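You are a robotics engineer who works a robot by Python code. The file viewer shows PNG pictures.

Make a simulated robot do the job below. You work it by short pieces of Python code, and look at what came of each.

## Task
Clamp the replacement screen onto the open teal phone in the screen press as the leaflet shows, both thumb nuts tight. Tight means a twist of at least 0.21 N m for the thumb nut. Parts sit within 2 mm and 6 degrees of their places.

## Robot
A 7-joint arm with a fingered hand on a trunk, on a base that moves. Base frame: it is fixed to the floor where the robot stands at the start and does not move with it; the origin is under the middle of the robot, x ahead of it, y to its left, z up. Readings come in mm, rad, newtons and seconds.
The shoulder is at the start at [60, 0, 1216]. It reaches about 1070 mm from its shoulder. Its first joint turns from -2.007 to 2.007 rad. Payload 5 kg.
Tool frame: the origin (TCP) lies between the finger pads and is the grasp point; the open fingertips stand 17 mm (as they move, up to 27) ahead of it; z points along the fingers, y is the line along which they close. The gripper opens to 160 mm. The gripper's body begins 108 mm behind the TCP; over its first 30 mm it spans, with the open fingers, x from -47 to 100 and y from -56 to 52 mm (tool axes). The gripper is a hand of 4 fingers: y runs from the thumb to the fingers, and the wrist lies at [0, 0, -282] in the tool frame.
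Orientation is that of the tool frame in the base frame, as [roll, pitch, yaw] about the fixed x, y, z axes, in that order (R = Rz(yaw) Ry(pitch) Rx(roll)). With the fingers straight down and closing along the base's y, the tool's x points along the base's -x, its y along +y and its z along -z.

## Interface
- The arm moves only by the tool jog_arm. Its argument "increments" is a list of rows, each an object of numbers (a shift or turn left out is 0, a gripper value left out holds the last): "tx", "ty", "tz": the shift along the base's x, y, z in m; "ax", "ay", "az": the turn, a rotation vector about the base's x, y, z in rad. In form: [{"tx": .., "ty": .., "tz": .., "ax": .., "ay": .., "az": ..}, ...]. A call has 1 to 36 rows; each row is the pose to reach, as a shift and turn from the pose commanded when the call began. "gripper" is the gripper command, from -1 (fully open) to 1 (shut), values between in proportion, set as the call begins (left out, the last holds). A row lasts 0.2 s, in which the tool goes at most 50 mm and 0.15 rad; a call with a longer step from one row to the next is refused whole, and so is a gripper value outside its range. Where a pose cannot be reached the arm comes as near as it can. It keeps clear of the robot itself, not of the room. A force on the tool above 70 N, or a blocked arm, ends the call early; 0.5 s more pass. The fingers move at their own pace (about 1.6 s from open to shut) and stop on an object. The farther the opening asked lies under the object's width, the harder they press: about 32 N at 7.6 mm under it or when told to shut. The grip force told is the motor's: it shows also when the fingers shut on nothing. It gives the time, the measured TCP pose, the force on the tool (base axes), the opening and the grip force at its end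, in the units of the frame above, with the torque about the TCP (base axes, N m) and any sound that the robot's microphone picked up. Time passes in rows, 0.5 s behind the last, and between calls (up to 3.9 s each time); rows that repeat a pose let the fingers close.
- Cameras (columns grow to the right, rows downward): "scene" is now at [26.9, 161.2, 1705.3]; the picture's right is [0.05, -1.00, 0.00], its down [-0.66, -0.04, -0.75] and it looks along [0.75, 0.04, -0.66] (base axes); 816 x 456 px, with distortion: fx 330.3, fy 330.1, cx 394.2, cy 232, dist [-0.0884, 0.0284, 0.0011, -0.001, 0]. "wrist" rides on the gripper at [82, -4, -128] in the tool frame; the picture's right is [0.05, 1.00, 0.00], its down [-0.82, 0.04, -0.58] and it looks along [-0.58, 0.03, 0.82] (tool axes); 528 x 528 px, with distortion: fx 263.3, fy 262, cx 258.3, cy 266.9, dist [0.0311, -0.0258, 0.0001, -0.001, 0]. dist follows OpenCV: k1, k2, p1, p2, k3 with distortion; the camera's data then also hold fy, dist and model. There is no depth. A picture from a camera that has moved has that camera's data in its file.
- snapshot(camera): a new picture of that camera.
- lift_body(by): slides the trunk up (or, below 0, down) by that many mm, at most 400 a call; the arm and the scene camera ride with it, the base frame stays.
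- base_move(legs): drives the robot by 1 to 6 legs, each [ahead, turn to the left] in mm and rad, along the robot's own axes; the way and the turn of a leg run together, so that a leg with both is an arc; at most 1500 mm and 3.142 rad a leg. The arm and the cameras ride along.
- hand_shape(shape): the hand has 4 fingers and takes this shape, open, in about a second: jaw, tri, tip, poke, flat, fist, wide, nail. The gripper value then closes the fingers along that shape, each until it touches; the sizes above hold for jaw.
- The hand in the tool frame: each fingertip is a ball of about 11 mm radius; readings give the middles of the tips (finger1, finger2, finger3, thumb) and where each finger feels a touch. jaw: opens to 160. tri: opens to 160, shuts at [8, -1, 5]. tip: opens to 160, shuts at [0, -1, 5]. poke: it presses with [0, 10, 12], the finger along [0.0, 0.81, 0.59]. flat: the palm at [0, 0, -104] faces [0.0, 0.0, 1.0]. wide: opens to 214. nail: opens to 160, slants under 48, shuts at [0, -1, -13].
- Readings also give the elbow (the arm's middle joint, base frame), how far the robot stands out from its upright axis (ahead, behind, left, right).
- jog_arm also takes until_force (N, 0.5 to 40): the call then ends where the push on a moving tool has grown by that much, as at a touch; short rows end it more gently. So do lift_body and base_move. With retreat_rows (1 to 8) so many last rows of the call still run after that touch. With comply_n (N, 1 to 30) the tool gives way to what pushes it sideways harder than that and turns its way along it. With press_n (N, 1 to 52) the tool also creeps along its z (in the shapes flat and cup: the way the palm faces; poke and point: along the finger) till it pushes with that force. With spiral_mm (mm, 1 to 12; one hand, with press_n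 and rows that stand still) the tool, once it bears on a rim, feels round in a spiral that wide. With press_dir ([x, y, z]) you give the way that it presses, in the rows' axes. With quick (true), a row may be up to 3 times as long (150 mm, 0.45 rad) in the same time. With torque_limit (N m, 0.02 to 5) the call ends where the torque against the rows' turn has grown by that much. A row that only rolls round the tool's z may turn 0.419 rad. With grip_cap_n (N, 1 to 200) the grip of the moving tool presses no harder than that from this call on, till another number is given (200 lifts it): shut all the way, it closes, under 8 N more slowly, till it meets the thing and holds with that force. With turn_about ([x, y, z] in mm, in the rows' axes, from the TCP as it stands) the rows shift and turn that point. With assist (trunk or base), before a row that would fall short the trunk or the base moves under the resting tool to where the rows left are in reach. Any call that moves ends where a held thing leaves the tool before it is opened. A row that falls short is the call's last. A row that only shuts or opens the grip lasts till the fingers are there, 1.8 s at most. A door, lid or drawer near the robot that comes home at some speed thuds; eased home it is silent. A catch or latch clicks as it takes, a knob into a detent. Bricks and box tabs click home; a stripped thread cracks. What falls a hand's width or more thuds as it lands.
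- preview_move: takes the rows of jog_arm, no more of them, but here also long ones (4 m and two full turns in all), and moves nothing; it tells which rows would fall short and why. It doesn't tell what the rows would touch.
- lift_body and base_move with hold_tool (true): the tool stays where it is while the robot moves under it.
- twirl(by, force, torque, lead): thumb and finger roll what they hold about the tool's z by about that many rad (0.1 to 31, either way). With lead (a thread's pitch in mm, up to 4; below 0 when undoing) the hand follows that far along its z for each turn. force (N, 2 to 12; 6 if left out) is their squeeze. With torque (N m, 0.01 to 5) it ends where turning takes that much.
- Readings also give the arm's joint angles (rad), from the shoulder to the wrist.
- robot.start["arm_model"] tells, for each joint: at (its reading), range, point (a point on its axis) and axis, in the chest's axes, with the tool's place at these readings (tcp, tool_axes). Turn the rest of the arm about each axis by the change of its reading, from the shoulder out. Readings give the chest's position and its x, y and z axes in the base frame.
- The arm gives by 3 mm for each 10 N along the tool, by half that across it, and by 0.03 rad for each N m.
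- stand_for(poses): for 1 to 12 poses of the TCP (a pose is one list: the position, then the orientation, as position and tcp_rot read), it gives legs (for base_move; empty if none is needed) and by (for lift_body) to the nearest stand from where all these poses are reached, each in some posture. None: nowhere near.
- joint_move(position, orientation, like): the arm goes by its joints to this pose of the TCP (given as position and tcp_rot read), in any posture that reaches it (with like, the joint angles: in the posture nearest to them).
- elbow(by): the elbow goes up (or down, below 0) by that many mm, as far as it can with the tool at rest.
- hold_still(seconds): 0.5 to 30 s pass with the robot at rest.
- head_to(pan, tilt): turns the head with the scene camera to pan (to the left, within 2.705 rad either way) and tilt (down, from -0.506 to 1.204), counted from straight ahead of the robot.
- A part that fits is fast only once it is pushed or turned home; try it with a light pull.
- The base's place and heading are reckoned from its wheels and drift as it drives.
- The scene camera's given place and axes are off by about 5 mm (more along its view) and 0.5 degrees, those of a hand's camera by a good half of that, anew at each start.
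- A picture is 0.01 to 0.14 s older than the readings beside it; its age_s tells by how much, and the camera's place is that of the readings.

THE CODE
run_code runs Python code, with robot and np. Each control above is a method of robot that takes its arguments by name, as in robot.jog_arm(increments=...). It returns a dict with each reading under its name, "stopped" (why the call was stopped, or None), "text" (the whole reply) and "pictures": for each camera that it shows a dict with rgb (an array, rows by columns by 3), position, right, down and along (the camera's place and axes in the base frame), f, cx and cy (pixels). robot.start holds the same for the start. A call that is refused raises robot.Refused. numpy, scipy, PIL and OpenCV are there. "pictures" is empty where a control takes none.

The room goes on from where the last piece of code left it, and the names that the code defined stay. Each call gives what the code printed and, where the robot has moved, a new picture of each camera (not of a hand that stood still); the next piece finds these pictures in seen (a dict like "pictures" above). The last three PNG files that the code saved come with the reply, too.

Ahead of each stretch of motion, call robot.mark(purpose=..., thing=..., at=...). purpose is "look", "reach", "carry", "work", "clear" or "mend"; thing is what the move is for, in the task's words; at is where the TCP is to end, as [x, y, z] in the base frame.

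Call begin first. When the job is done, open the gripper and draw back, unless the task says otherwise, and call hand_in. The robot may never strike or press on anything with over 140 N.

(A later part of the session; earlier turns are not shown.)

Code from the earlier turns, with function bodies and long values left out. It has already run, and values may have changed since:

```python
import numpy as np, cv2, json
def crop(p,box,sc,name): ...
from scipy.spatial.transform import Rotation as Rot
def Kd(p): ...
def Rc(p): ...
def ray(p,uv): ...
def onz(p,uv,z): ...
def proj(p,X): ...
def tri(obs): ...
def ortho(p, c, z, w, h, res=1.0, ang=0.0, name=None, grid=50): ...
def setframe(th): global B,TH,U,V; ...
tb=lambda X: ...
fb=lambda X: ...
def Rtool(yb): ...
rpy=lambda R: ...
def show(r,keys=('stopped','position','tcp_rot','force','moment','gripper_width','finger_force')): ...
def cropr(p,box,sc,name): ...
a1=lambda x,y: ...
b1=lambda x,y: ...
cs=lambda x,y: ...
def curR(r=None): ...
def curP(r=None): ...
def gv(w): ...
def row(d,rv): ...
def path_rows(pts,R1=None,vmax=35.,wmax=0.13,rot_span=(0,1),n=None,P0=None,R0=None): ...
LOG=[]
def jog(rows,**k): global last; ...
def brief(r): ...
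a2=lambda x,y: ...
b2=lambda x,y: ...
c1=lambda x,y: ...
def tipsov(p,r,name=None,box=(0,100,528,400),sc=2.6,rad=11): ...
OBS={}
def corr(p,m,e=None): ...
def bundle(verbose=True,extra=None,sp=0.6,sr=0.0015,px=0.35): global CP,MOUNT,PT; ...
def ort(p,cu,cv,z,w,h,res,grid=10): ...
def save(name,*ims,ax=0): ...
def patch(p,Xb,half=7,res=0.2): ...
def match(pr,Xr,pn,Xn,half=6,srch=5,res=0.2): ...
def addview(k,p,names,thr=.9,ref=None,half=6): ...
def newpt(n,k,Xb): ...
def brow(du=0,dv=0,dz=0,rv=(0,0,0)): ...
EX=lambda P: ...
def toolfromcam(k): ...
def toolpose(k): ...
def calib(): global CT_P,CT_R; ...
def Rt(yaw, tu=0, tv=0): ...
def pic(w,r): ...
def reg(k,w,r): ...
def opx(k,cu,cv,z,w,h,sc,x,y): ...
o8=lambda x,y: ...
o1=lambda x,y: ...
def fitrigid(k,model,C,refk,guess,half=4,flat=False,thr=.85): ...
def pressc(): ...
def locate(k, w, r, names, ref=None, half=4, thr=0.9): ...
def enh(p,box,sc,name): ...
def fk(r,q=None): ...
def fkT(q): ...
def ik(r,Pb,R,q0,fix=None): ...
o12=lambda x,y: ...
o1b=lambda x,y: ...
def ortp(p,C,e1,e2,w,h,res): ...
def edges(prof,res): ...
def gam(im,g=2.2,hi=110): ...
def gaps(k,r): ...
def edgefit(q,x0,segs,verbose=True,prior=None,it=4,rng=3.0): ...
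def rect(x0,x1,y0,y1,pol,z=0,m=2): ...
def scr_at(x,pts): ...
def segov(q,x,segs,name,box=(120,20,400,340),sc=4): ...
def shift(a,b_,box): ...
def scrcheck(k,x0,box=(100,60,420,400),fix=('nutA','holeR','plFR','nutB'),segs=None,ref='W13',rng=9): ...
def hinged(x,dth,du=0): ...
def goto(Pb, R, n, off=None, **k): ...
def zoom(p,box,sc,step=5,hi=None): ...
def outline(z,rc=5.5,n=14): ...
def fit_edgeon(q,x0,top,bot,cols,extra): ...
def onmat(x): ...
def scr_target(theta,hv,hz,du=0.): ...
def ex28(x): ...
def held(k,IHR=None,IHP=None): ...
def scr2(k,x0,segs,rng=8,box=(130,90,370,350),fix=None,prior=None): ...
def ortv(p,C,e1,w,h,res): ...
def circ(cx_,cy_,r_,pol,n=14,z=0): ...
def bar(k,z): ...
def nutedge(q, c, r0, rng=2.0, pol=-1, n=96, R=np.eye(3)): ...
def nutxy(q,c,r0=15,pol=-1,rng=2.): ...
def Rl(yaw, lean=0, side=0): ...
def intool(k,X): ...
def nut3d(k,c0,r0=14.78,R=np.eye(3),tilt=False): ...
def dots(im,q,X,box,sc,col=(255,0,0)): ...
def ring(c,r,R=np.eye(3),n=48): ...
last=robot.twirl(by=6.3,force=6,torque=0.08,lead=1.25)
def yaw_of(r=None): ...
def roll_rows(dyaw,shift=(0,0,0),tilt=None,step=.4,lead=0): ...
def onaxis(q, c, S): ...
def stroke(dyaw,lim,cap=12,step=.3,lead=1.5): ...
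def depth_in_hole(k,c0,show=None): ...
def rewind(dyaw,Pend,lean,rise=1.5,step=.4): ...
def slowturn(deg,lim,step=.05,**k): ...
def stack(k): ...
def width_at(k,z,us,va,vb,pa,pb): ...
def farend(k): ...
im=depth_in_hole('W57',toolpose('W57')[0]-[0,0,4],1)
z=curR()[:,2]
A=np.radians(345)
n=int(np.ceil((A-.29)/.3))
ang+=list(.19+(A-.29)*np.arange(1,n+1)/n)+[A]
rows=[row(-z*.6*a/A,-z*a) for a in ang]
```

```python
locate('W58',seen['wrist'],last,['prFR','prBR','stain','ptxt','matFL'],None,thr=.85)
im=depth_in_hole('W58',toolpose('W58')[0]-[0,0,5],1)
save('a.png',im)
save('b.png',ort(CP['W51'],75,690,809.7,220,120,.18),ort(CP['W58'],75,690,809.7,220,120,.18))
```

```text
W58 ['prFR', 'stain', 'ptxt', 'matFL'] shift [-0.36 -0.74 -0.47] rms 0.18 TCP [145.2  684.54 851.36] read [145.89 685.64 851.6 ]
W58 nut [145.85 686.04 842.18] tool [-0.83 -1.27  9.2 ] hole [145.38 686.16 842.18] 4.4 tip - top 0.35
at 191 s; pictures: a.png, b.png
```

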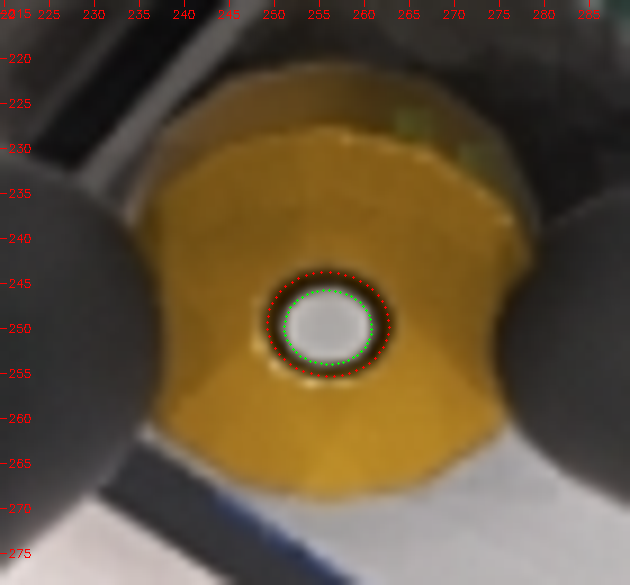

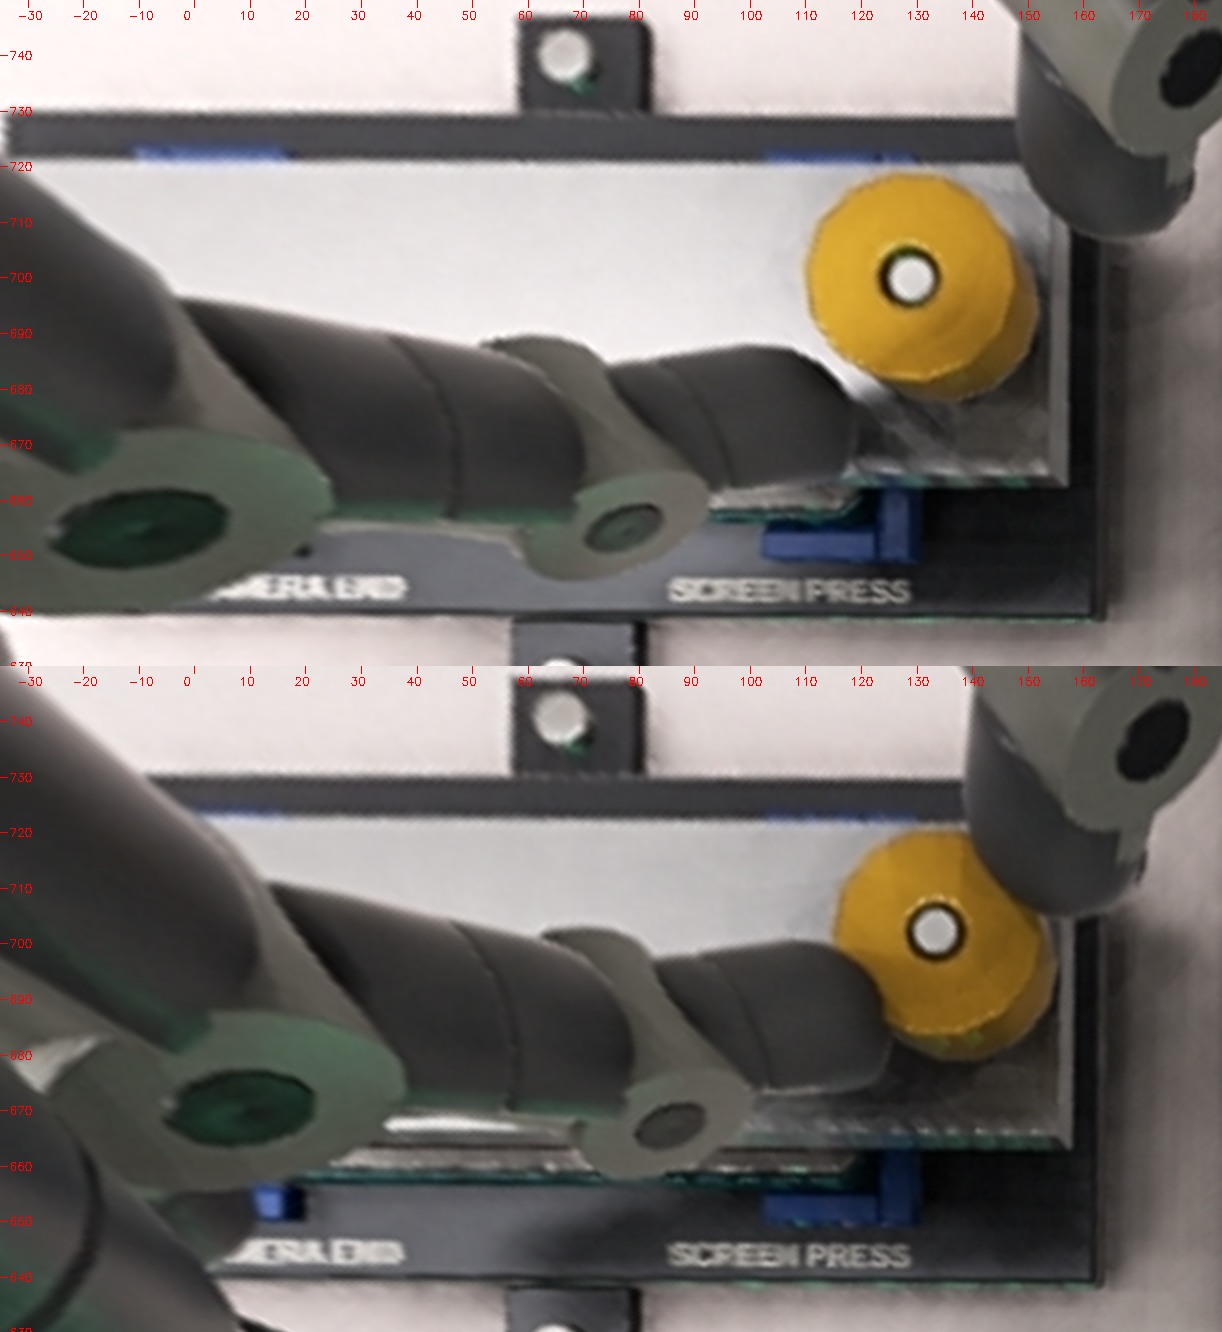

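```python
for r in LOG:
    P=tb(r['position'])
    if P[0]>365:
        R=curR(r);y=tb(R[:,1]);z=tb(R[:,2]);pts,axs,t=fk(r)
        print(r['time_s'],r['shape'],P.round(),'yaw %.0f'%np.degrees(np.arctan2(y[1],y[0])),'tilt %.1f %.1f'%(np.degrees(z[0]),np.degrees(z[1])),'w',r['gripper_width'],'umax',round(37.9+r['stands out'][3],1),'wrist',pts[5].round(),'ax6',axs[5].round(2),'elbow',tb(r['elbow']).round(),'Fu %.1f'%tb(r['force'])[0])
```

```text
29.9 jaw [416. 654. 873.] yaw -0 tilt 1.9 -0.2 w 62.8 umax 501.9 wrist [ 408.  653. 1155.] ax6 [ 0.09  0.86 -0.5 ] elbow [ 126.  587. 1425.] Fu 0.5
32.7 jaw [438. 655. 850.] yaw -1 tilt 2.4 -0.4 w 62.9 umax 521.9 wrist [ 426.  656. 1131.] ax6 [ 0.1   0.86 -0.5 ] elbow [ 148.  594. 1405.] Fu -1.0
34.1 jaw [438. 655. 833.] yaw -1 tilt 3.3 0.2 w 59.8 umax 521.9 wrist [ 422.  655. 1114.] ax6 [ 0.11  0.86 -0.49] elbow [ 149.  599. 1396.] Fu -0.3
35.3 jaw [438. 656. 830.] yaw -0 tilt 3.3 0.1 w 59.8 umax 521.9 wrist [ 423.  654. 1112.] ax6 [ 0.12  0.86 -0.49] elbow [ 153.  595. 1394.] Fu -1.6
37.6 jaw [439. 656. 826.] yaw -0 tilt 3.2 0.1 w 58.3 umax 520.9 wrist [ 423.  654. 1107.] ax6 [ 0.12  0.86 -0.49] elbow [ 153.  599. 1393.] Fu 0.8
39.5 jaw [437. 657. 824.] yaw -0 tilt 1.6 0.0 w 55.0 umax 520.9 wrist [ 430.  656. 1106.] ax6 [ 0.11  0.86 -0.5 ] elbow [ 159.  597. 1391.] Fu 0.7
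41.9 jaw [435. 640. 824.] yaw -0 tilt 0.7 0.1 w 54.3 umax 519.9 wrist [ 433.  639. 1105.] ax6 [ 0.13  0.86 -0.5 ] elbow [ 167.  589. 1394.] Fu 0.7
43.4 jaw [434. 641. 826.] yaw -0 tilt 0.7 0.1 w 54.7 umax 517.9 wrist [ 431.  639. 1108.] ax6 [ 0.13  0.86 -0.5 ] elbow [ 163.  591. 1398.] Fu 0.2
45.1 jaw [437. 640. 825.] yaw -0 tilt 0.7 0.1 w 55.0 umax 520.9 wrist [ 434.  639. 1105.] ax6 [ 0.13  0.86 -0.5 ] elbow [ 168.  591. 1392.] Fu -0.6
47.2 jaw [437. 640. 825.] yaw -0 tilt 0.7 0.1 w 46.7 umax 519.9 wrist [ 434.  639. 1105.] ax6 [ 0.13  0.86 -0.5 ] elbow [ 168.  591. 1393.] Fu 0.5
49.6 jaw [437. 683. 825.] yaw -0 tilt 0.7 -0.1 w 47.2 umax 520.9 wrist [ 436.  682. 1106.] ax6 [ 0.05  0.86 -0.5 ] elbow [ 160.  603. 1378.] Fu 0.1
50.7 jaw [442. 682. 824.] yaw -0 tilt 1.7 -0.0 w 36.0 umax 519.9 wrist [ 434.  682. 1106.] ax6 [ 0.06  0.87 -0.5 ] elbow [ 156.  603. 1375.] Fu 0.3
51.7 jaw [447. 682. 827.] yaw -0 tilt 4.2 0.1 w 24.1 umax 518.9 wrist [ 426.  681. 1108.] ax6 [ 0.07  0.87 -0.5 ] elbow [ 147.  605. 1382.] Fu 0.7
52.9 jaw [446. 682. 830.] yaw -0 tilt 7.6 0.1 w 21.1 umax 514.9 wrist [ 408.  682. 1109.] ax6 [ 0.07  0.87 -0.49] elbow [ 131.  607. 1384.] Fu 1.3
54.1 jaw [448. 682. 833.] yaw -0 tilt 11.0 -0.0 w 19.8 umax 511.9 wrist [ 394.  682. 1109.] ax6 [ 0.08  0.86 -0.5 ] elbow [ 121.  610. 1385.] Fu -0.2
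55.9 jaw [456. 683. 849.] yaw -0 tilt 24.2 0.1 w 20.0 umax 506.9 wrist [ 338.  682. 1103.] ax6 [ 0.1   0.86 -0.5 ] elbow [  67.  619. 1388.] Fu -0.1
57.6 jaw [456. 683. 849.] yaw -0 tilt 24.2 0.2 w 0.0 umax 500.9 wrist [ 338.  682. 1103.] ax6 [ 0.11  0.86 -0.5 ] elbow [  67.  619. 1388.] Fu 0.2
88.4 jaw [374. 682. 870.] yaw 68 tilt -0.5 0.6 w 67.4 umax 449.9 wrist [ 376.  680. 1151.] ax6 [-0.39  0.78 -0.49] elbow [ 192.  527. 1467.] Fu -0.8
89.3 tip [374. 682. 870.] yaw 68 tilt -0.4 0.6 w 158.6 umax 465.9 wrist [ 376.  680. 1151.] ax6 [-0.39  0.78 -0.49] elbow [ 187.  525. 1464.] Fu -1.1
91.3 tip [375. 684. 831.] yaw 80 tilt 0.2 0.9 w 53.8 umax 443.9 wrist [ 374.  680. 1112.] ax6 [-0.43  0.76 -0.49] elbow [ 210.  532. 1441.] Fu -0.3
93.3 tip [374. 685. 824.] yaw 80 tilt 0.2 0.9 w 42.3 umax 441.9 wrist [ 373.  681. 1106.] ax6 [-0.44  0.75 -0.49] elbow [ 213.  535. 1436.] Fu -0.1
94.8 tip [374. 685. 824.] yaw 80 tilt 0.2 0.9 w 24.7 umax 438.9 wrist [ 373.  681. 1106.] ax6 [-0.44  0.75 -0.49] elbow [ 213.  535. 1436.] Fu -0.0
at 191 s; pictures: none, as the robot has not moved
```

```python
RB=Rl(102,1.2,-4.);print('z dir',tb(RB[:,2]))
PT['nutB']=np.array([456.8,775.8,820.2])
P=tb(curP())
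robot.mark(purpose='clear',thing='thumb nut',at=list(map(float,fb(P+[0,0,30]))))
jog([brow()],gripper=gv(42))
P=tb(curP())
rows=path_rows([P+[0,0,48],[330,700,905],[452,775,885],[456.0,776.3,833]],RB,n=22,rot_span=(.1,.85))
HP=np.array([[30,125,-15],[-30,125,-15],[30,85,-70],[-30,85,-70],[0,31,6],[0,-34,4],[0,-75,-60],[-39,40,-120],[-39,-40,-120],[-45,0,-282]],float)
def sweep(rows):
    P0=curP();R0=curR();out=[]
    for r_ in rows:
        Pk=P0+1e3*np.array([r_['tx'],r_['ty'],r_['tz']]);Rk=Rot.from_rotvec([r_['ax'],r_['ay'],r_['az']]).as_matrix()@R0
        X=tb(Pk+np.r_[HP,[[95,0,-131]]]@Rk.T);lf=np.where(X[:,0]<245,(822+.55*(X[:,2]-803)-X[:,1])*.87-11,999).min()
        out.append((tb(Pk).round().tolist(),round(513.6-X[:,0].max()-11),round(lf),round(X[:,2].min()-14)))
    return out
for o_ in sweep(rows): print(o_)
print(robot.preview_move(increments=rows)['text'][:200])
```

```text
z dir [ 0.06  0.03 -1.  ]
t 193.2 stop None | pos [145.96 683.99 850.2 ] yaw -143.87 tilt(u,v) 0.60 0.30 | F [-0.46  0.19  0.6 ] M [0.03 0.01 0.04] | w 41.9 f 0.1
    {'mean force': [0.45, 0.0, 0.59], 'fingertips': [[30.0, 123.8, -14.6], [0.4, 31.4, 5.5], [-30.1, 123.9, -14.0], [0.3, -34.7, 4.1]], 'joint angles': [0.585, 0.702, 0.365, 2.175, -0.819, 0.435, -1.93], "joints allow a turn about the tool's z of": [6.283, -1.222]}
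([146.0, 684.0, 853.0], 297, 114, 833)
([146.0, 684.0, 860.0], 297, 117, 840)
([147.0, 684.0, 873.0], 295, 123, 852)
([155.0, 685.0, 887.0], 285, 131, 866)
([175.0, 687.0, 895.0], 261, 136, 874)
([198.0, 689.0, 899.0], 234, 140, 878)
([221.0, 691.0, 901.0], 209, 149, 880)
([244.0, 693.0, 902.0], 185, 130, 881)
([267.0, 695.0, 902.0], 163, 112, 882)
([290.0, 699.0, 902.0], 143, 93, 882)
([313.0, 705.0, 902.0], 125, 75, 882)
([335.0, 711.0, 901.0], 109, 97, 881)
([356.0, 720.0, 899.0], 95, 74, 879)
([377.0, 730.0, 897.0], 76, 999, 877)
([397.0, 741.0, 894.0], 59, 999, 874)
([417.0, 753.0, 889.0], 43, 999, 870)
([435.0, 765.0, 882.0], 26, 999, 863)
([450.0, 773.0, 869.0], 14, 999, 850)
([454.0, 776.0, 854.0], 9, 999, 834)
([455.0, 776.0, 842.0], 9, 999, 823)
([456.0, 776.0, 835.0], 8, 999, 816)
([456.0, 776.0, 833.0], 8, 999, 814)
every row is in reach
fingertips at the last pose, as now bent (base frame): [[975.0, -30.0, 849.0], [918.0, -107.0, 828.0], [1009.0, -79.0, 852.0], [863.0, -144.0, 828.0]]
at 193 s; pictures: scene, wrist
```

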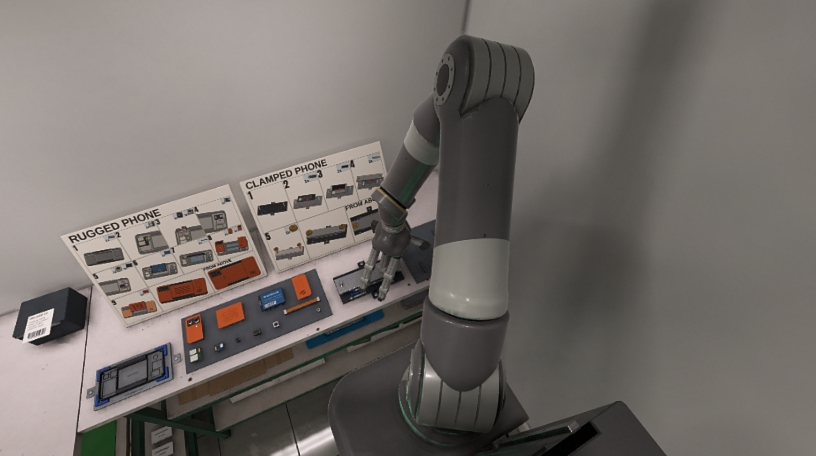

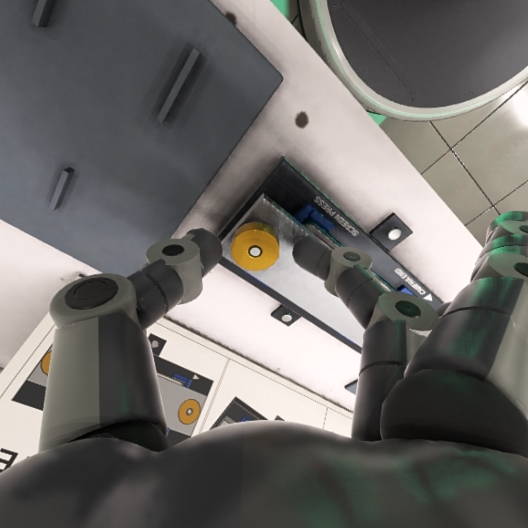

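```python
robot.mark(purpose='reach',thing='thumb nut',at=list(map(float,fb([456.8,776.3,824]))))
jog(rows);print('umax',37.9+last['stands out'][3]-7.5)
```

```text
Traceback (most recent call last):
  File "code145", line 2, in <module>
    jog(rows);print('umax',37.9+last['stands out'][3]-7.5)
    ~~~^^^^^^
  File "code8", line 32, in jog
    last=robot.jog_arm(increments=rows,**k);LOG.append(last);brief(last);return last
Refused: row 7 steps farther than a row can; nothing moved
at 193 s; pictures: scene, wrist
```

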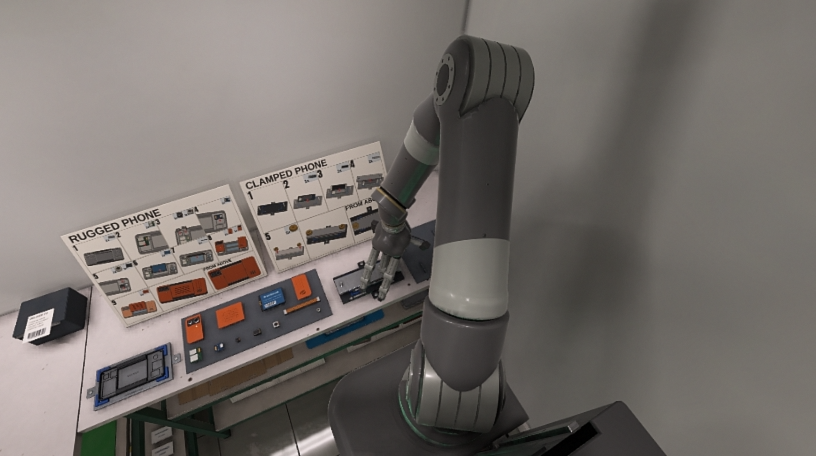

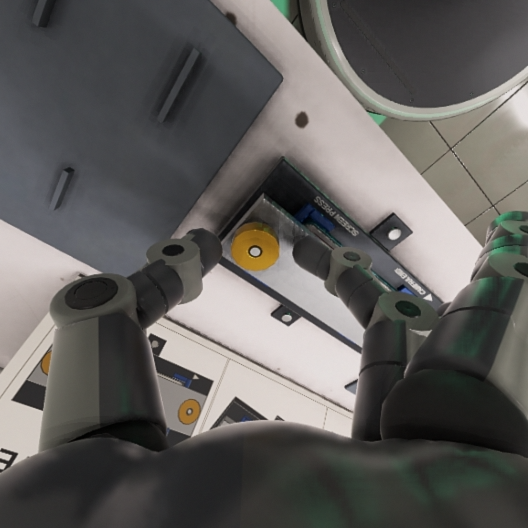

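```python
rows=path_rows([P+[0,0,48],[330,700,905],[452,775,885],[456.0,776.3,833]],RB,n=24,rot_span=(.08,.85))
print(min(o_[1] for o_ in sweep(rows)),min(o_[2] for o_ in sweep(rows)))
jog(rows);print('umax',37.9+last['stands out'][3]-7.5)
```

```text
8 72
t 198.3 stop None | pos [455.4 775.8 832.9] yaw 101.97 tilt(u,v) 3.45 2.22 | F [-0.19 -0.46 -0.5 ] M [ 0.   -0.02  0.  ] | w 42.0 f 0.1
    {'fingertips': [[30.1, 124.5, -15.2], [0.4, 31.4, 5.5], [-29.3, 125.5, -14.5], [0.3, -34.7, 4.1]], 'joint angles': [0.714, 1.012, 0.037, 1.417, -0.281, 0.749, -1.021], "joints allow a turn about the tool's z of": [5.061, -2.443]}
umax 502.4
at 198 s; pictures: scene, wrist
```

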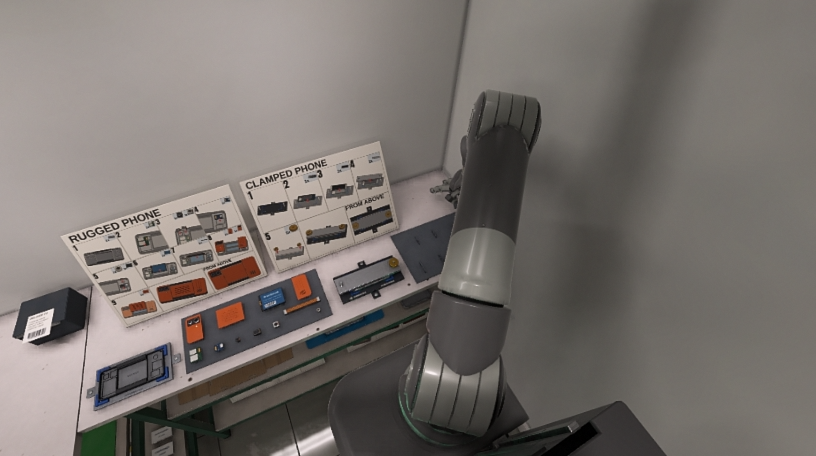

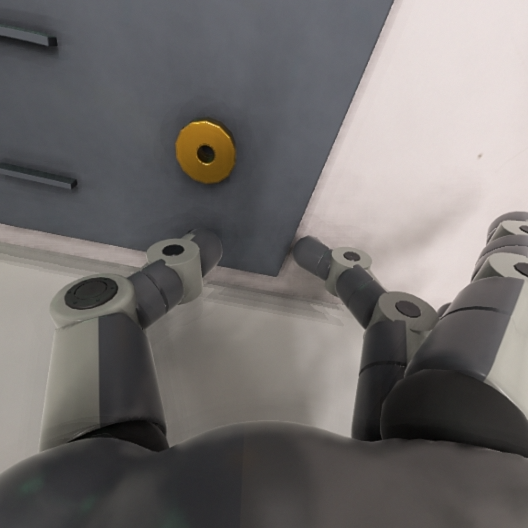

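```python
reg('W60',seen['wrist'],last);q=CP['W60']
for nm,uv,z_ in (('nut',(205.5,154),820.2),('mat corner',(277,276),804.4),('rail a',(75,184),813),('rail b',(55,42),813)): print(nm,tb(onz(q,uv,z_)).round(1))
for k,uv in (('W43',(331,397)),('W44',(333,415)),('W45',(336,425)),('W38',(304,464))):
    print(k,proj(CP[k],fb(PT['nutB']))[0].round(1),tb(onz(CP[k],uv,820.2)).round(1))
c,r_,E=nutxy(q,tb(onz(q,(205.5,154),820.2)));print(c,r_)
save('a.png',ort(q,420,745,820.2,200,160,.2))
print(last['text'])
```

```text
nut [410.2 737.1 820.2]
mat corner [491.7 801.  804.4]
rail a [446.6 669.5 813. ]
rail b [383.4 670.5 813. ]
W43 [331.5 396.3] [458.7 775.3 820.2]
W44 [334.1 415.5] [455.2 774.1 820.2]
W45 [337.3 427.1] [450.4 773.3 820.2]
W38 [305.  467.6] [442.3 772.2 820.2]
[410.27 737.04 820.2 ] 14.505258712420579
time_s: 198.3
position: [890.8, -125.4, 832.9]
tcp_rot: [3.116, 0.067, 2.169]
force: [-0.5, 0.0, -0.5]
moment: [-0.02, -0.01, 0.0]
gripper_width: 42.0
finger_force: 0.1
shape: tip
fingertips: [[30.1, 124.5, -15.2], [0.4, 31.4, 5.5], [-29.3, 125.5, -14.5], [0.3, -34.7, 4.1]]
joint angles: [0.714, 1.012, 0.037, 1.417, -0.281, 0.749, -1.021]
elbow: [598.3, -37.3, 1384.5]
joints allow a turn about the tool's z of: [5.061, -2.443]
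trunk travel left (down, up): [-825.0, 165.0]
robot x, y, heading: [208.7, 42.6, 0.396]
stands out: [706.0, 302.0, 345.0, 472.0]
chest position: [209.3, 43.9, 1214.7]
chest axes: [[0.9211, 0.3892, 0.0], [-0.3892, 0.9211, 0.0], [0.0, 0.0, 1.0]]
head pan, tilt: [-0.449, 0.92]
at 198 s; pictures: a.png
```

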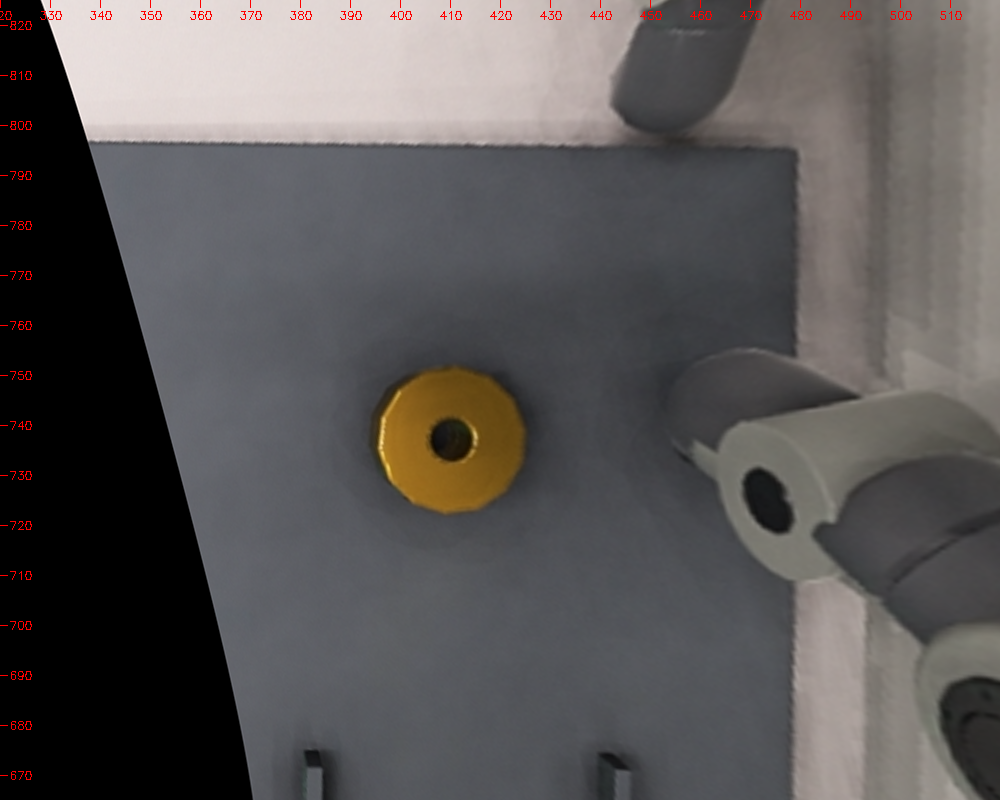

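```python
amp=np.mean((E[:,1]-r_)*np.exp(14j*E[:,0]))*2;print(abs(amp),np.degrees(np.angle(amp))/14)
v0=np.degrees(np.angle(amp))/14;print('flats',[round(v0+360/28+k*360/14,1) for k in range(1,5)])
print(nut3d('W60',c),nut3d('W60',c,tilt=True))
save('a.png',zoom(q,(165,110,245,195),10))
```

```text
0.14495531747341941 8.05619483792537
flats [np.float64(46.6), np.float64(72.3), np.float64(98.1), np.float64(123.8)]
(array([411.09, 736.8 , 817.67]), array([ 0., -0.,  0.]), 96) (array([411.19, 736.72, 817.25]), array([ 0.02, -0.02,  0.  ]), 96)
at 198 s; pictures: a.png
```

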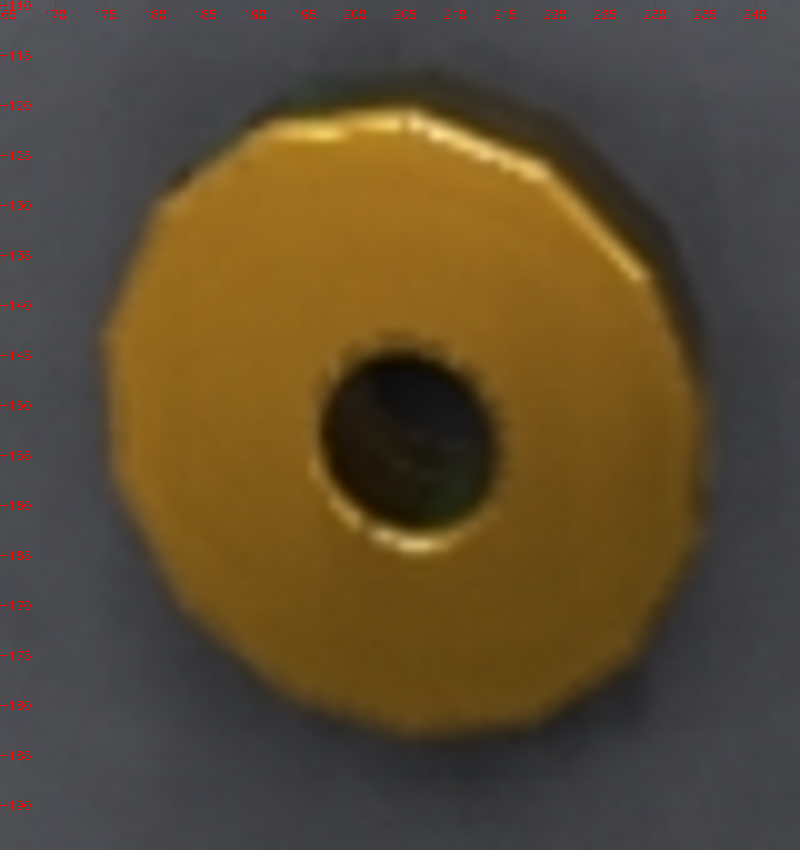

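```python
PT['nutB']=np.array([410.4,737.0,820.2])
robot.mark(purpose='reach',thing='thumb nut',at=list(map(float,fb([410.4,737.7,824]))))
P=tb(curP())
rows=path_rows([P+[-6,-4,24],[410.4,737.7,862],[410.4,737.7,831]],Rl(98,1.2),n=9,rot_span=(.2,.9))
for o_ in sweep(rows): print(o_)
jog(rows)
```

```text
([455.0, 775.0, 836.0], 9, 999, 817)
([452.0, 773.0, 846.0], 12, 999, 827)
([444.0, 767.0, 855.0], 19, 999, 836)
([434.0, 759.0, 859.0], 28, 999, 840)
([424.0, 750.0, 860.0], 37, 999, 841)
([414.0, 741.0, 857.0], 45, 999, 837)
([410.0, 738.0, 844.0], 48, 999, 825)
([410.0, 738.0, 834.0], 47, 999, 815)
([410.0, 738.0, 831.0], 47, 999, 812)
t 200.4 stop None | pos [410.12 738.11 830.  ] yaw 97.87 tilt(u,v) 0.13 1.15 | F [-0.89 -0.06 -0.3 ] M [0.   0.   0.01] | w 42.0 f 0.2
    {'fingertips': [[30.1, 124.5, -15.2], [0.4, 31.4, 5.5], [-29.3, 125.5, -14.5], [0.3, -34.7, 4.1]], 'joint angles': [0.723, 0.939, 0.051, 1.595, -0.227, 0.688, -0.958], "joints allow a turn about the tool's z of": [5.061, -2.443]}
at 200 s; pictures: scene, wrist
```

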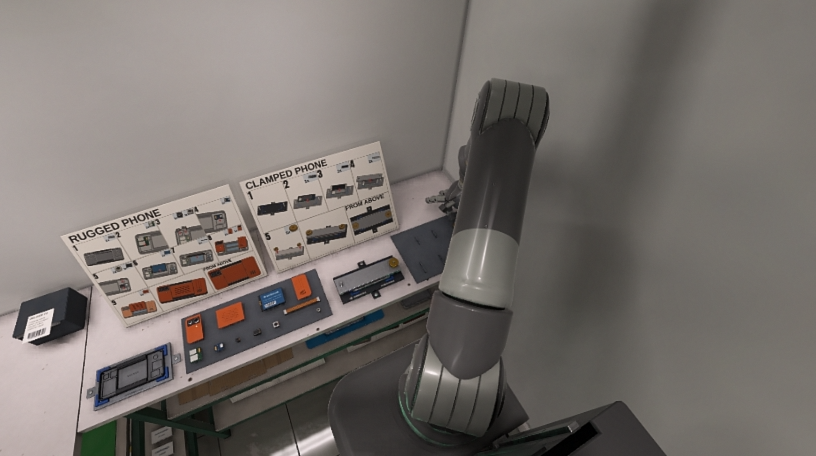

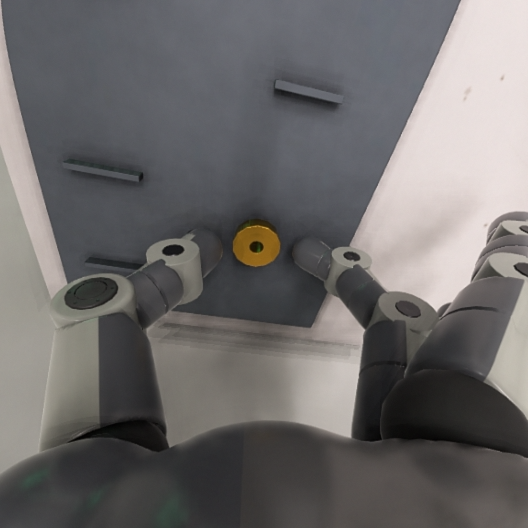

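```python
reg('W61',seen['wrist'],last)
c,r_,E=nutxy(CP['W61'],PT['nutB']);t_=intool('W61',c);print(c,r_,t_,nut3d('W61',c)[0])
P,R=toolpose('W61');d=c-P-tb(R@np.array([0,-.8,4.3]));print('shift',d)
assert np.abs(d[:2]).max()<3
jog([brow(d[0]*f,d[1]*f,-z_) for f,z_ in ((.6,2.2),(1,4),(1,5),(1,6),(1,7),(1,8))],until_force=2)
if last['stopped'] or 'touch' in last:
    jog([brow()]*2,gripper=gv(14),grip_cap_n=10)
```

```text
[409.71 736.81 820.2 ] 14.721253903109805 [ 0.61 -1.1   9.89] [410.05 736.89 819.64]
shift [-0.55 -0.26 -5.6 ]
t 202.2 stop stopped in row 6: the force on the tool changed by as much as was asked; the commanded pose now lies on the row's line, as far along as the tool got | pos [408.62 736.57 825.4 ] yaw 97.87 tilt(u,v) 0.14 1.09 | F [-0.01 -1.08  0.9 ] M [-0.03  0.    0.02] | w 42.0 f 0.0
    {'fingertips': [[30.1, 124.5, -15.2], [0.4, 31.4, 5.5], [-29.3, 125.5, -14.5], [0.3, -34.7, 4.1]], 'touch': [None, None, None, [4.7, -38.5, 19.1]], 'joint angles': [0.721, 0.949, 0.049, 1.593, -0.225, 0.677, -0.955], "joints allow a turn about the tool's z of": [5.061, -2.443], 'stopped in row 6': "the force on the tool changed by as much as was asked; the commanded pose now lies on the row's line, as far along as the tool got"}
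t 203.5 stop None | pos [408.6  736.79 824.9 ] yaw 97.87 tilt(u,v) 0.13 1.15 | F [ 0.46 -0.19  0.  ] M [ 0.01 -0.01 -0.05] | w 26.4 f 9.8
    {'mean force': [-0.43, -0.19, 0.66], 'fingertips': [[29.5, 108.5, -3.5], [-0.1, 22.6, 6.2], [-29.8, 108.1, -2.9], [-0.1, -25.5, 3.4]], 'touch': [None, [-1.3, 14.3, 4.6], None, [1.1, -14.9, 3.8]], 'joint angles': [0.723, 0.949, 0.051, 1.593, -0.225, 0.675, -0.955], "joints allow a turn about the tool's z of": [5.061, -2.443]}
at 203 s; pictures: scene, wrist
```

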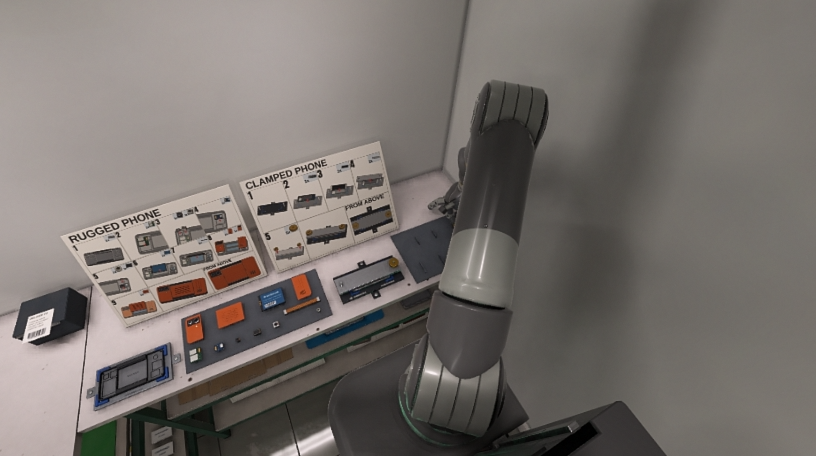

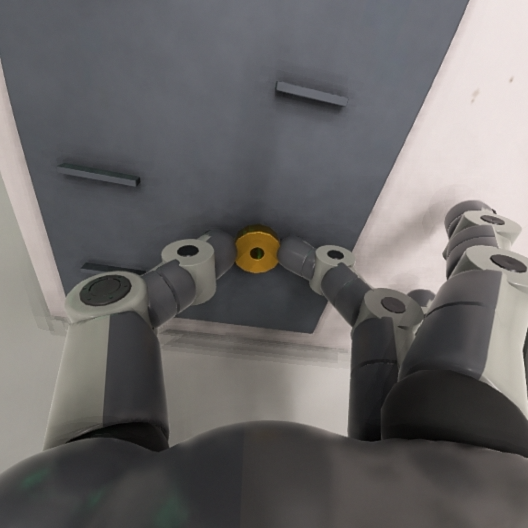

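```python
reg('W62',seen['wrist'],last);c,r_,E=nutxy(CP['W62'],PT['nutB']);h,_,_=nutxy(CP['W62'],c,4.2,1,1.2);print(intool('W62',c),intool('W62',h),intool('W62',nut3d('W62',c)[0]),proj(CP['W62'],fb(h)))
P=tb(curP())
robot.mark(purpose='carry',thing='thumb nut',at=list(map(float,fb([-21.1,685.6,853]))))
R1=Rot.from_rotvec([0,0,np.radians(205-yaw_of())]).as_matrix()@curR()
rows=path_rows([P+[0,0,80],[330,700,910],[30,686,908],[-21.3,685.4,898]],R1,n=23,rot_span=(.12,.95))
for o_ in sweep(rows)[::2]: print(o_)
print(robot.preview_move(increments=rows)['text'][:100])
jog(rows)
```

```text
[-0.74 -0.6   4.73] [-0.85 -0.55  4.73] [-0.34 -0.62  4.09] [[256.63 253.02]]
([409.0, 737.0, 828.0], 50, 999, 809)
([409.0, 737.0, 851.0], 50, 999, 831)
([400.0, 733.0, 894.0], 56, 999, 874)
([352.0, 712.0, 908.0], 98, 999, 889)
([297.0, 702.0, 909.0], 149, 51, 890)
([241.0, 697.0, 909.0], 201, 70, 890)
([186.0, 693.0, 909.0], 247, 93, 890)
([130.0, 691.0, 909.0], 298, 120, 889)
([74.0, 688.0, 907.0], 353, 148, 888)
([21.0, 686.0, 905.0], 409, 144, 885)
([-11.0, 686.0, 900.0], 444, 140, 881)
([-21.0, 685.0, 898.0], 455, 139, 879)
every row is in reach
fingertips at the last pose, as now bent (base frame): [[527.0, 331.0, 903.0],
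t 208.6 stop None | pos [-19.3  685.58 896.3 ] yaw -154.93 tilt(u,v) -1.12 -0.65 | F [ 0.53  0.76 -1.2 ] M [-0.    0.02  0.  ] | w 26.3 f 10.2
    {'fingertips': [[30.1, 94.2, 4.9], [-0.3, 20.5, 5.8], [-30.2, 93.9, 4.5], [-0.1, -25.5, 3.4]], 'touch': [None, [-1.1, 14.1, 4.5], None, [0.5, -14.9, 4.0]], 'joint angles': [0.297, 0.597, 0.463, 2.199, -0.674, 0.536, -1.55], "joints allow a turn about the tool's z of": [6.283, -1.745]}
at 209 s; pictures: scene, wrist
```

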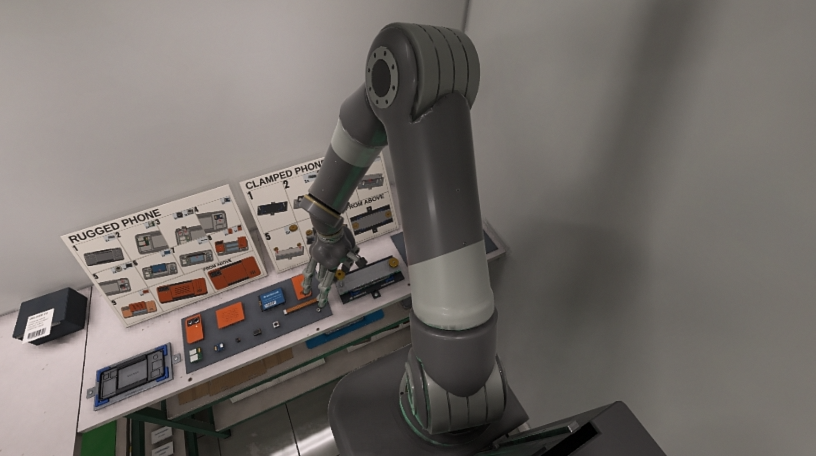

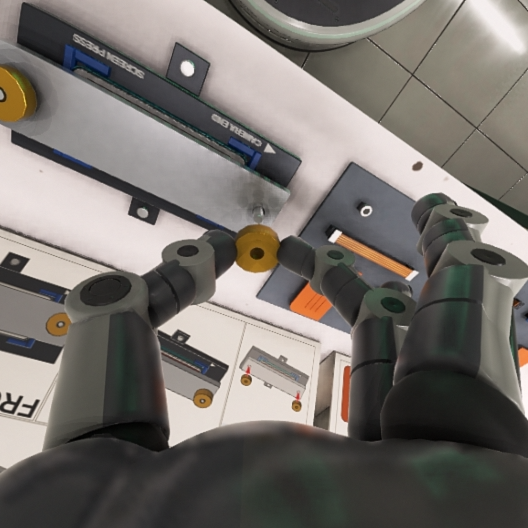

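```python
locate('W63',seen['wrist'],last,['prFL','prFR','arrow','ptxt','ptxt2','stain','gFL'],None,thr=.85)
q=CP['W63'];P,R=toolpose('W63');NB=np.array([-.6,-.58,4.45]);c=P+tb(R@NB);h,_,_=nutxy(q,c,4.2,1,1.2);print('nut',c,h,proj(q,fb(h)),'off',PT['studL']-h)
box=(215,190,300,285);im=zoom(q,box,11)
dots(im,q,ring(PT['studL'],3),box,11);dots(im,q,ring(PT['studL']*[1,1,0]+[0,0,829.6],4),box,11,(0,255,0))
dots(im,q,ring(h,14.8,n=90),box,11);dots(im,q,ring(h,4.2),box,11)
save('a.png',im)
save('b.png',ort(q,60,670,819.3,230,90,.16))
```

```text
W63 ['prFL', 'arrow', 'ptxt', 'ptxt2', 'gFL'] shift [0.28 0.32 0.48] rms 0.8 TCP [-19.69 686.12 897.36] read [-19.3  685.58 896.3 ]
nut [-19.51 686.86 892.9 ] [-19.57 687.02 892.9 ] [[256.55 253.16]] off [ -1.52  -1.43 -46.75]
at 209 s; pictures: a.png, b.png
```

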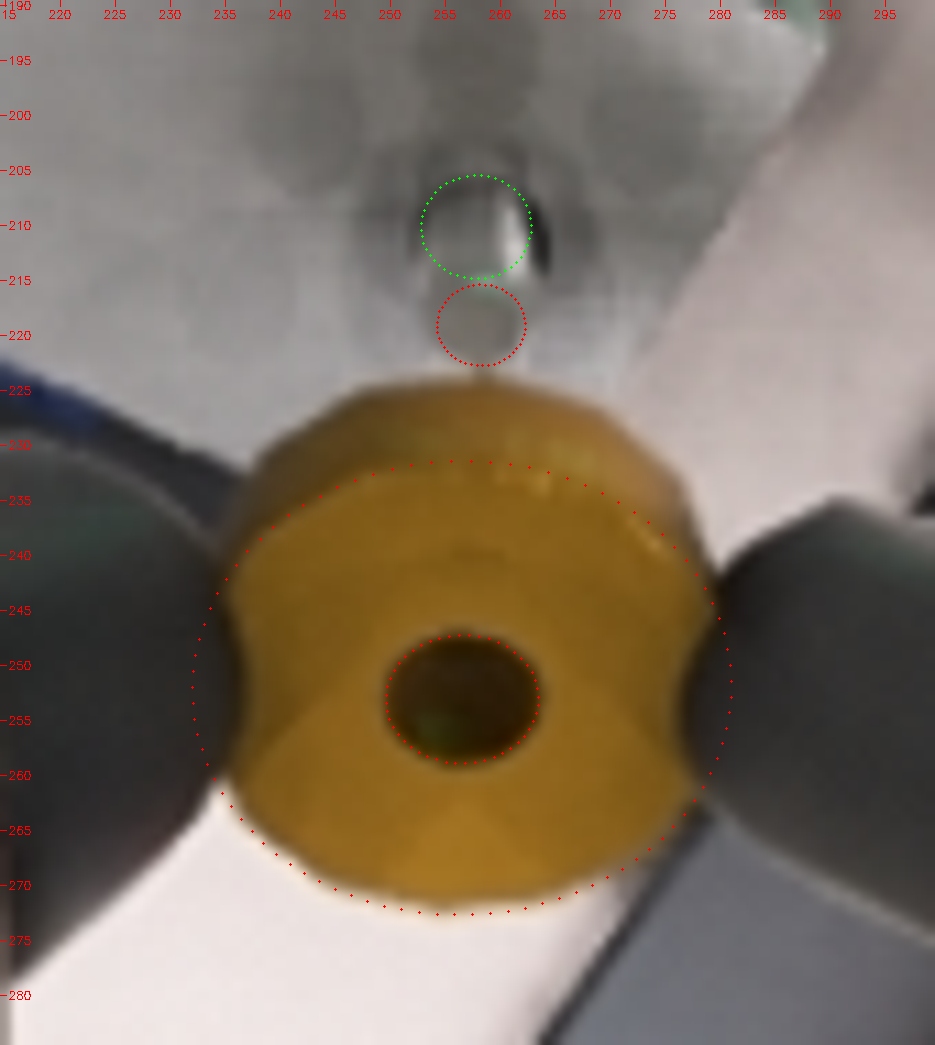

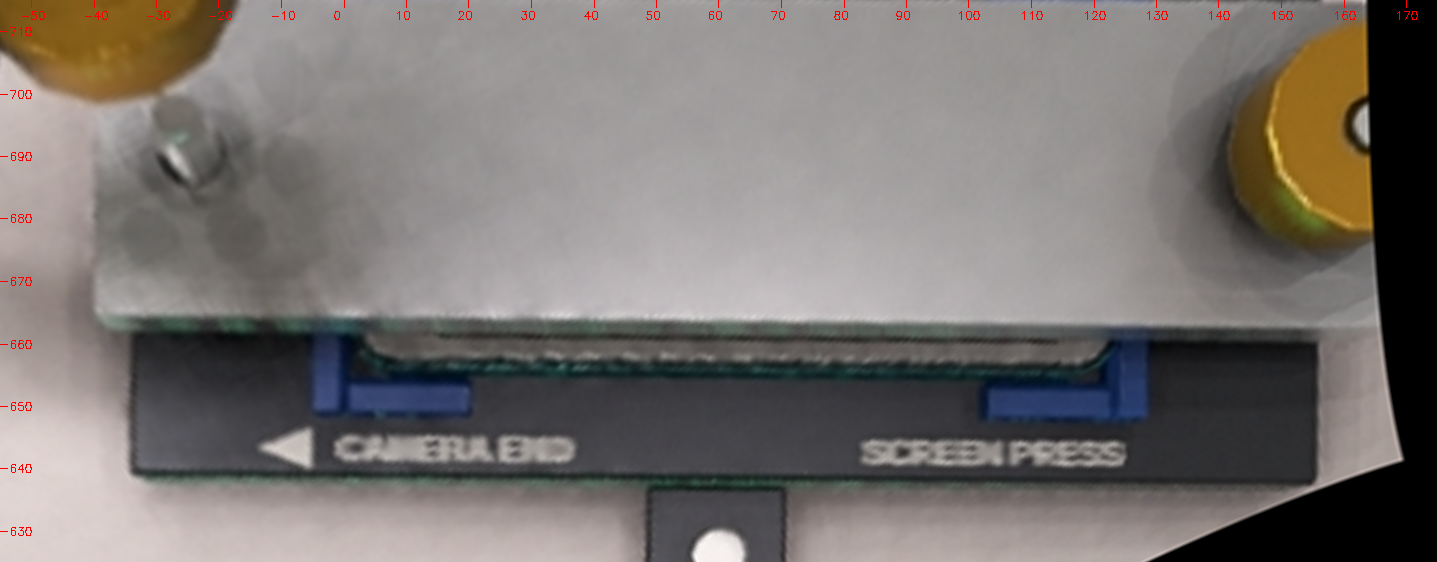

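```python
def addpts(k,pts):
    for n,X in pts.items():
        PT[n]=np.array(X,float);OBS[n]={k:proj(CP[k],fb(PT[n]))[0]}
addpts('W63',dict(l1=[-36,640.6,809.7],l2=[-9.2,644.5,809.7],l3=[0,644.7,809.7],l4=[36,644.5,809.7],l5=[86,644,809.7],l6=[124,644,809.7],l7=[-5,650,815.3],l8=[20,650,815.3],l9=[104,649.5,815.3],l10=[62.2,627.1,807],l11=[73,620,805]))
LN=['l%d'%i for i in range(1,12)]
d=(-1.35,-1.3)
jog([brow(d[0]*.5,d[1]*.5,-6),brow(*d,-16),brow(*d,-24),brow(*d,-28),brow(*d,-28.5)])
```

```text
t 209.8 stop None | pos [-21.17 684.19 869.5 ] yaw -154.92 tilt(u,v) -1.01 -0.35 | F [-0.13 -0.05 -0.3 ] M [-0.05  0.01 -0.02] | w 26.3 f 10.0
    {'fingertips': [[30.1, 94.2, 4.9], [-0.3, 20.5, 5.8], [-30.2, 93.9, 4.5], [-0.1, -25.5, 3.4]], 'touch': [None, [-0.7, 13.8, 5.1], None, [1.4, -14.6, 4.2]], 'joint angles': [0.234, 0.653, 0.394, 2.201, -0.712, 0.454, -1.47], "joints allow a turn about the tool's z of": [6.283, -1.745]}
at 210 s; pictures: scene, wrist
```

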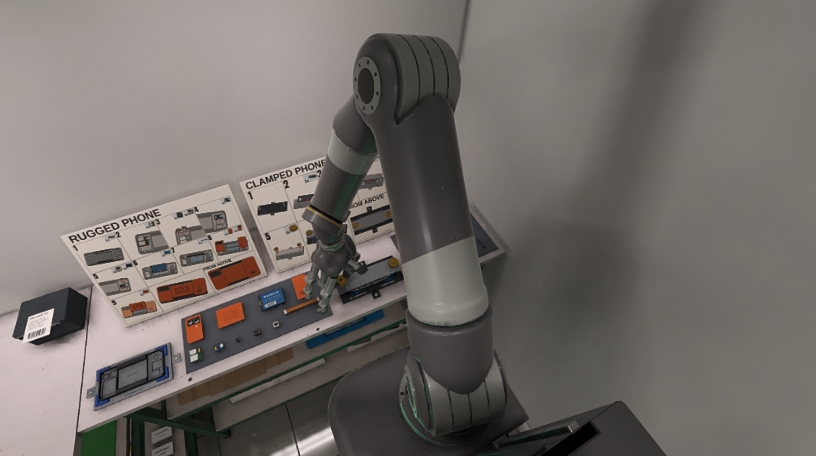

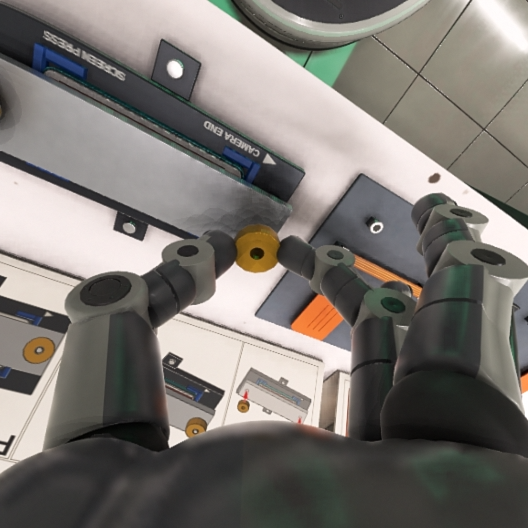

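```python
locate('W64',seen['wrist'],last,LN,'W63',thr=.9)
q=CP['W64'];P,R=toolpose('W64');c=P+tb(R@NB);h,_,_=nutxy(q,c,4.2,1,1.2);print('nut',c,h,proj(q,fb(h)),'off',PT['studL']-h)
box=(215,205,300,285);im=zoom(q,box,11)
dots(im,q,ring(PT['studL']*[1,1,0]+[0,0,829.6],4),box,11,(0,255,0));dots(im,q,ring(h,4.2),box,11)
save('a.png',im)
```

```text
W64 ['l1', 'l2', 'l3', 'l4', 'l5', 'l6', 'l7', 'l9', 'l10', 'l11'] shift [ 0.36 -0.26 -0.04] rms 0.19 TCP [-20.88 684.06 869.2 ] read [-21.17 684.19 869.5 ]
nut [-20.69 684.82 864.74] [-20.75 685.03 864.74] [[256.52 253.22]] off [ -0.33   0.56 -18.59]
at 210 s; pictures: a.png
```

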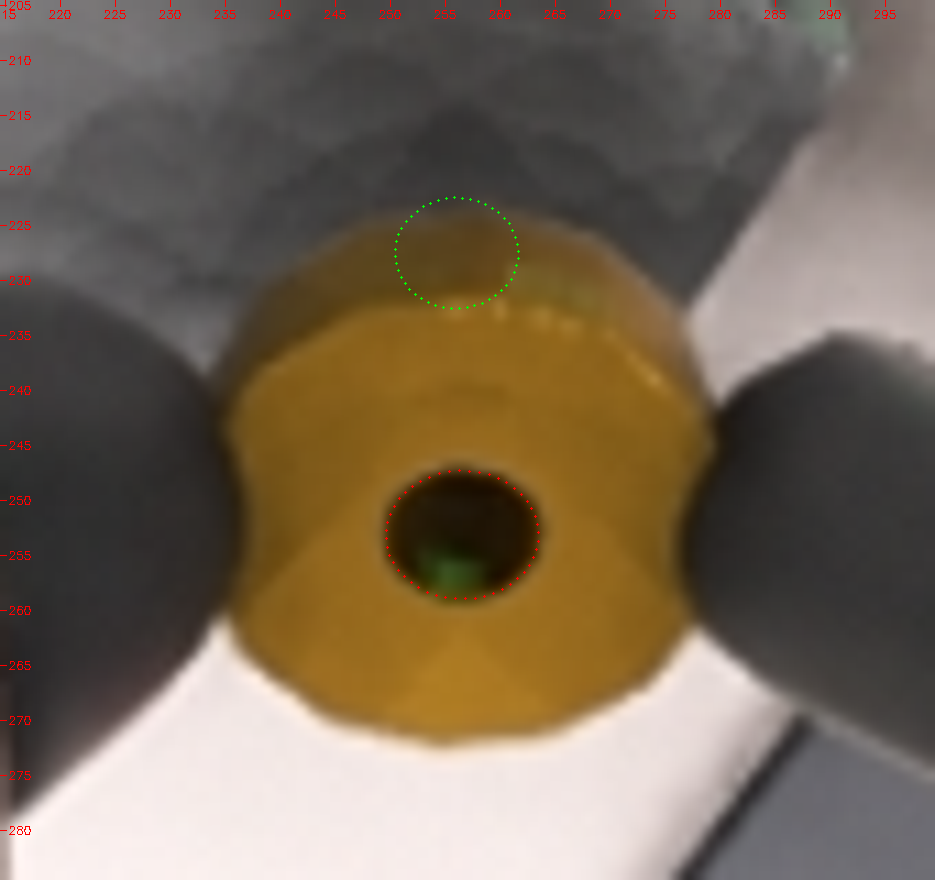

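```python
d=(-.15,.6)
jog([brow(*d,-.8),brow(*d,-2)]+[brow(*d,-z_) for z_ in (3.3,4.7,6.2,8,10,12,13.3,14.4,15.3,16.2)],until_force=2.5)
```

```text
t 212.5 stop None | pos [-21.62 686.   853.6 ] yaw -154.92 tilt(u,v) -1.01 -0.35 | F [ 0.17  0.15 -0.2 ] M [ 0.01  0.02 -0.01] | w 26.3 f 9.9
    {'fingertips': [[30.1, 94.2, 4.9], [-0.3, 20.5, 5.8], [-30.2, 93.9, 4.5], [-0.1, -25.5, 3.4]], 'touch': [None, [-0.8, 13.2, 5.8], None, [0.9, -15.2, 4.1]], 'joint angles': [0.206, 0.689, 0.363, 2.189, -0.728, 0.419, -1.436], "joints allow a turn about the tool's z of": [6.283, -1.92]}
at 213 s; pictures: scene, wrist
```

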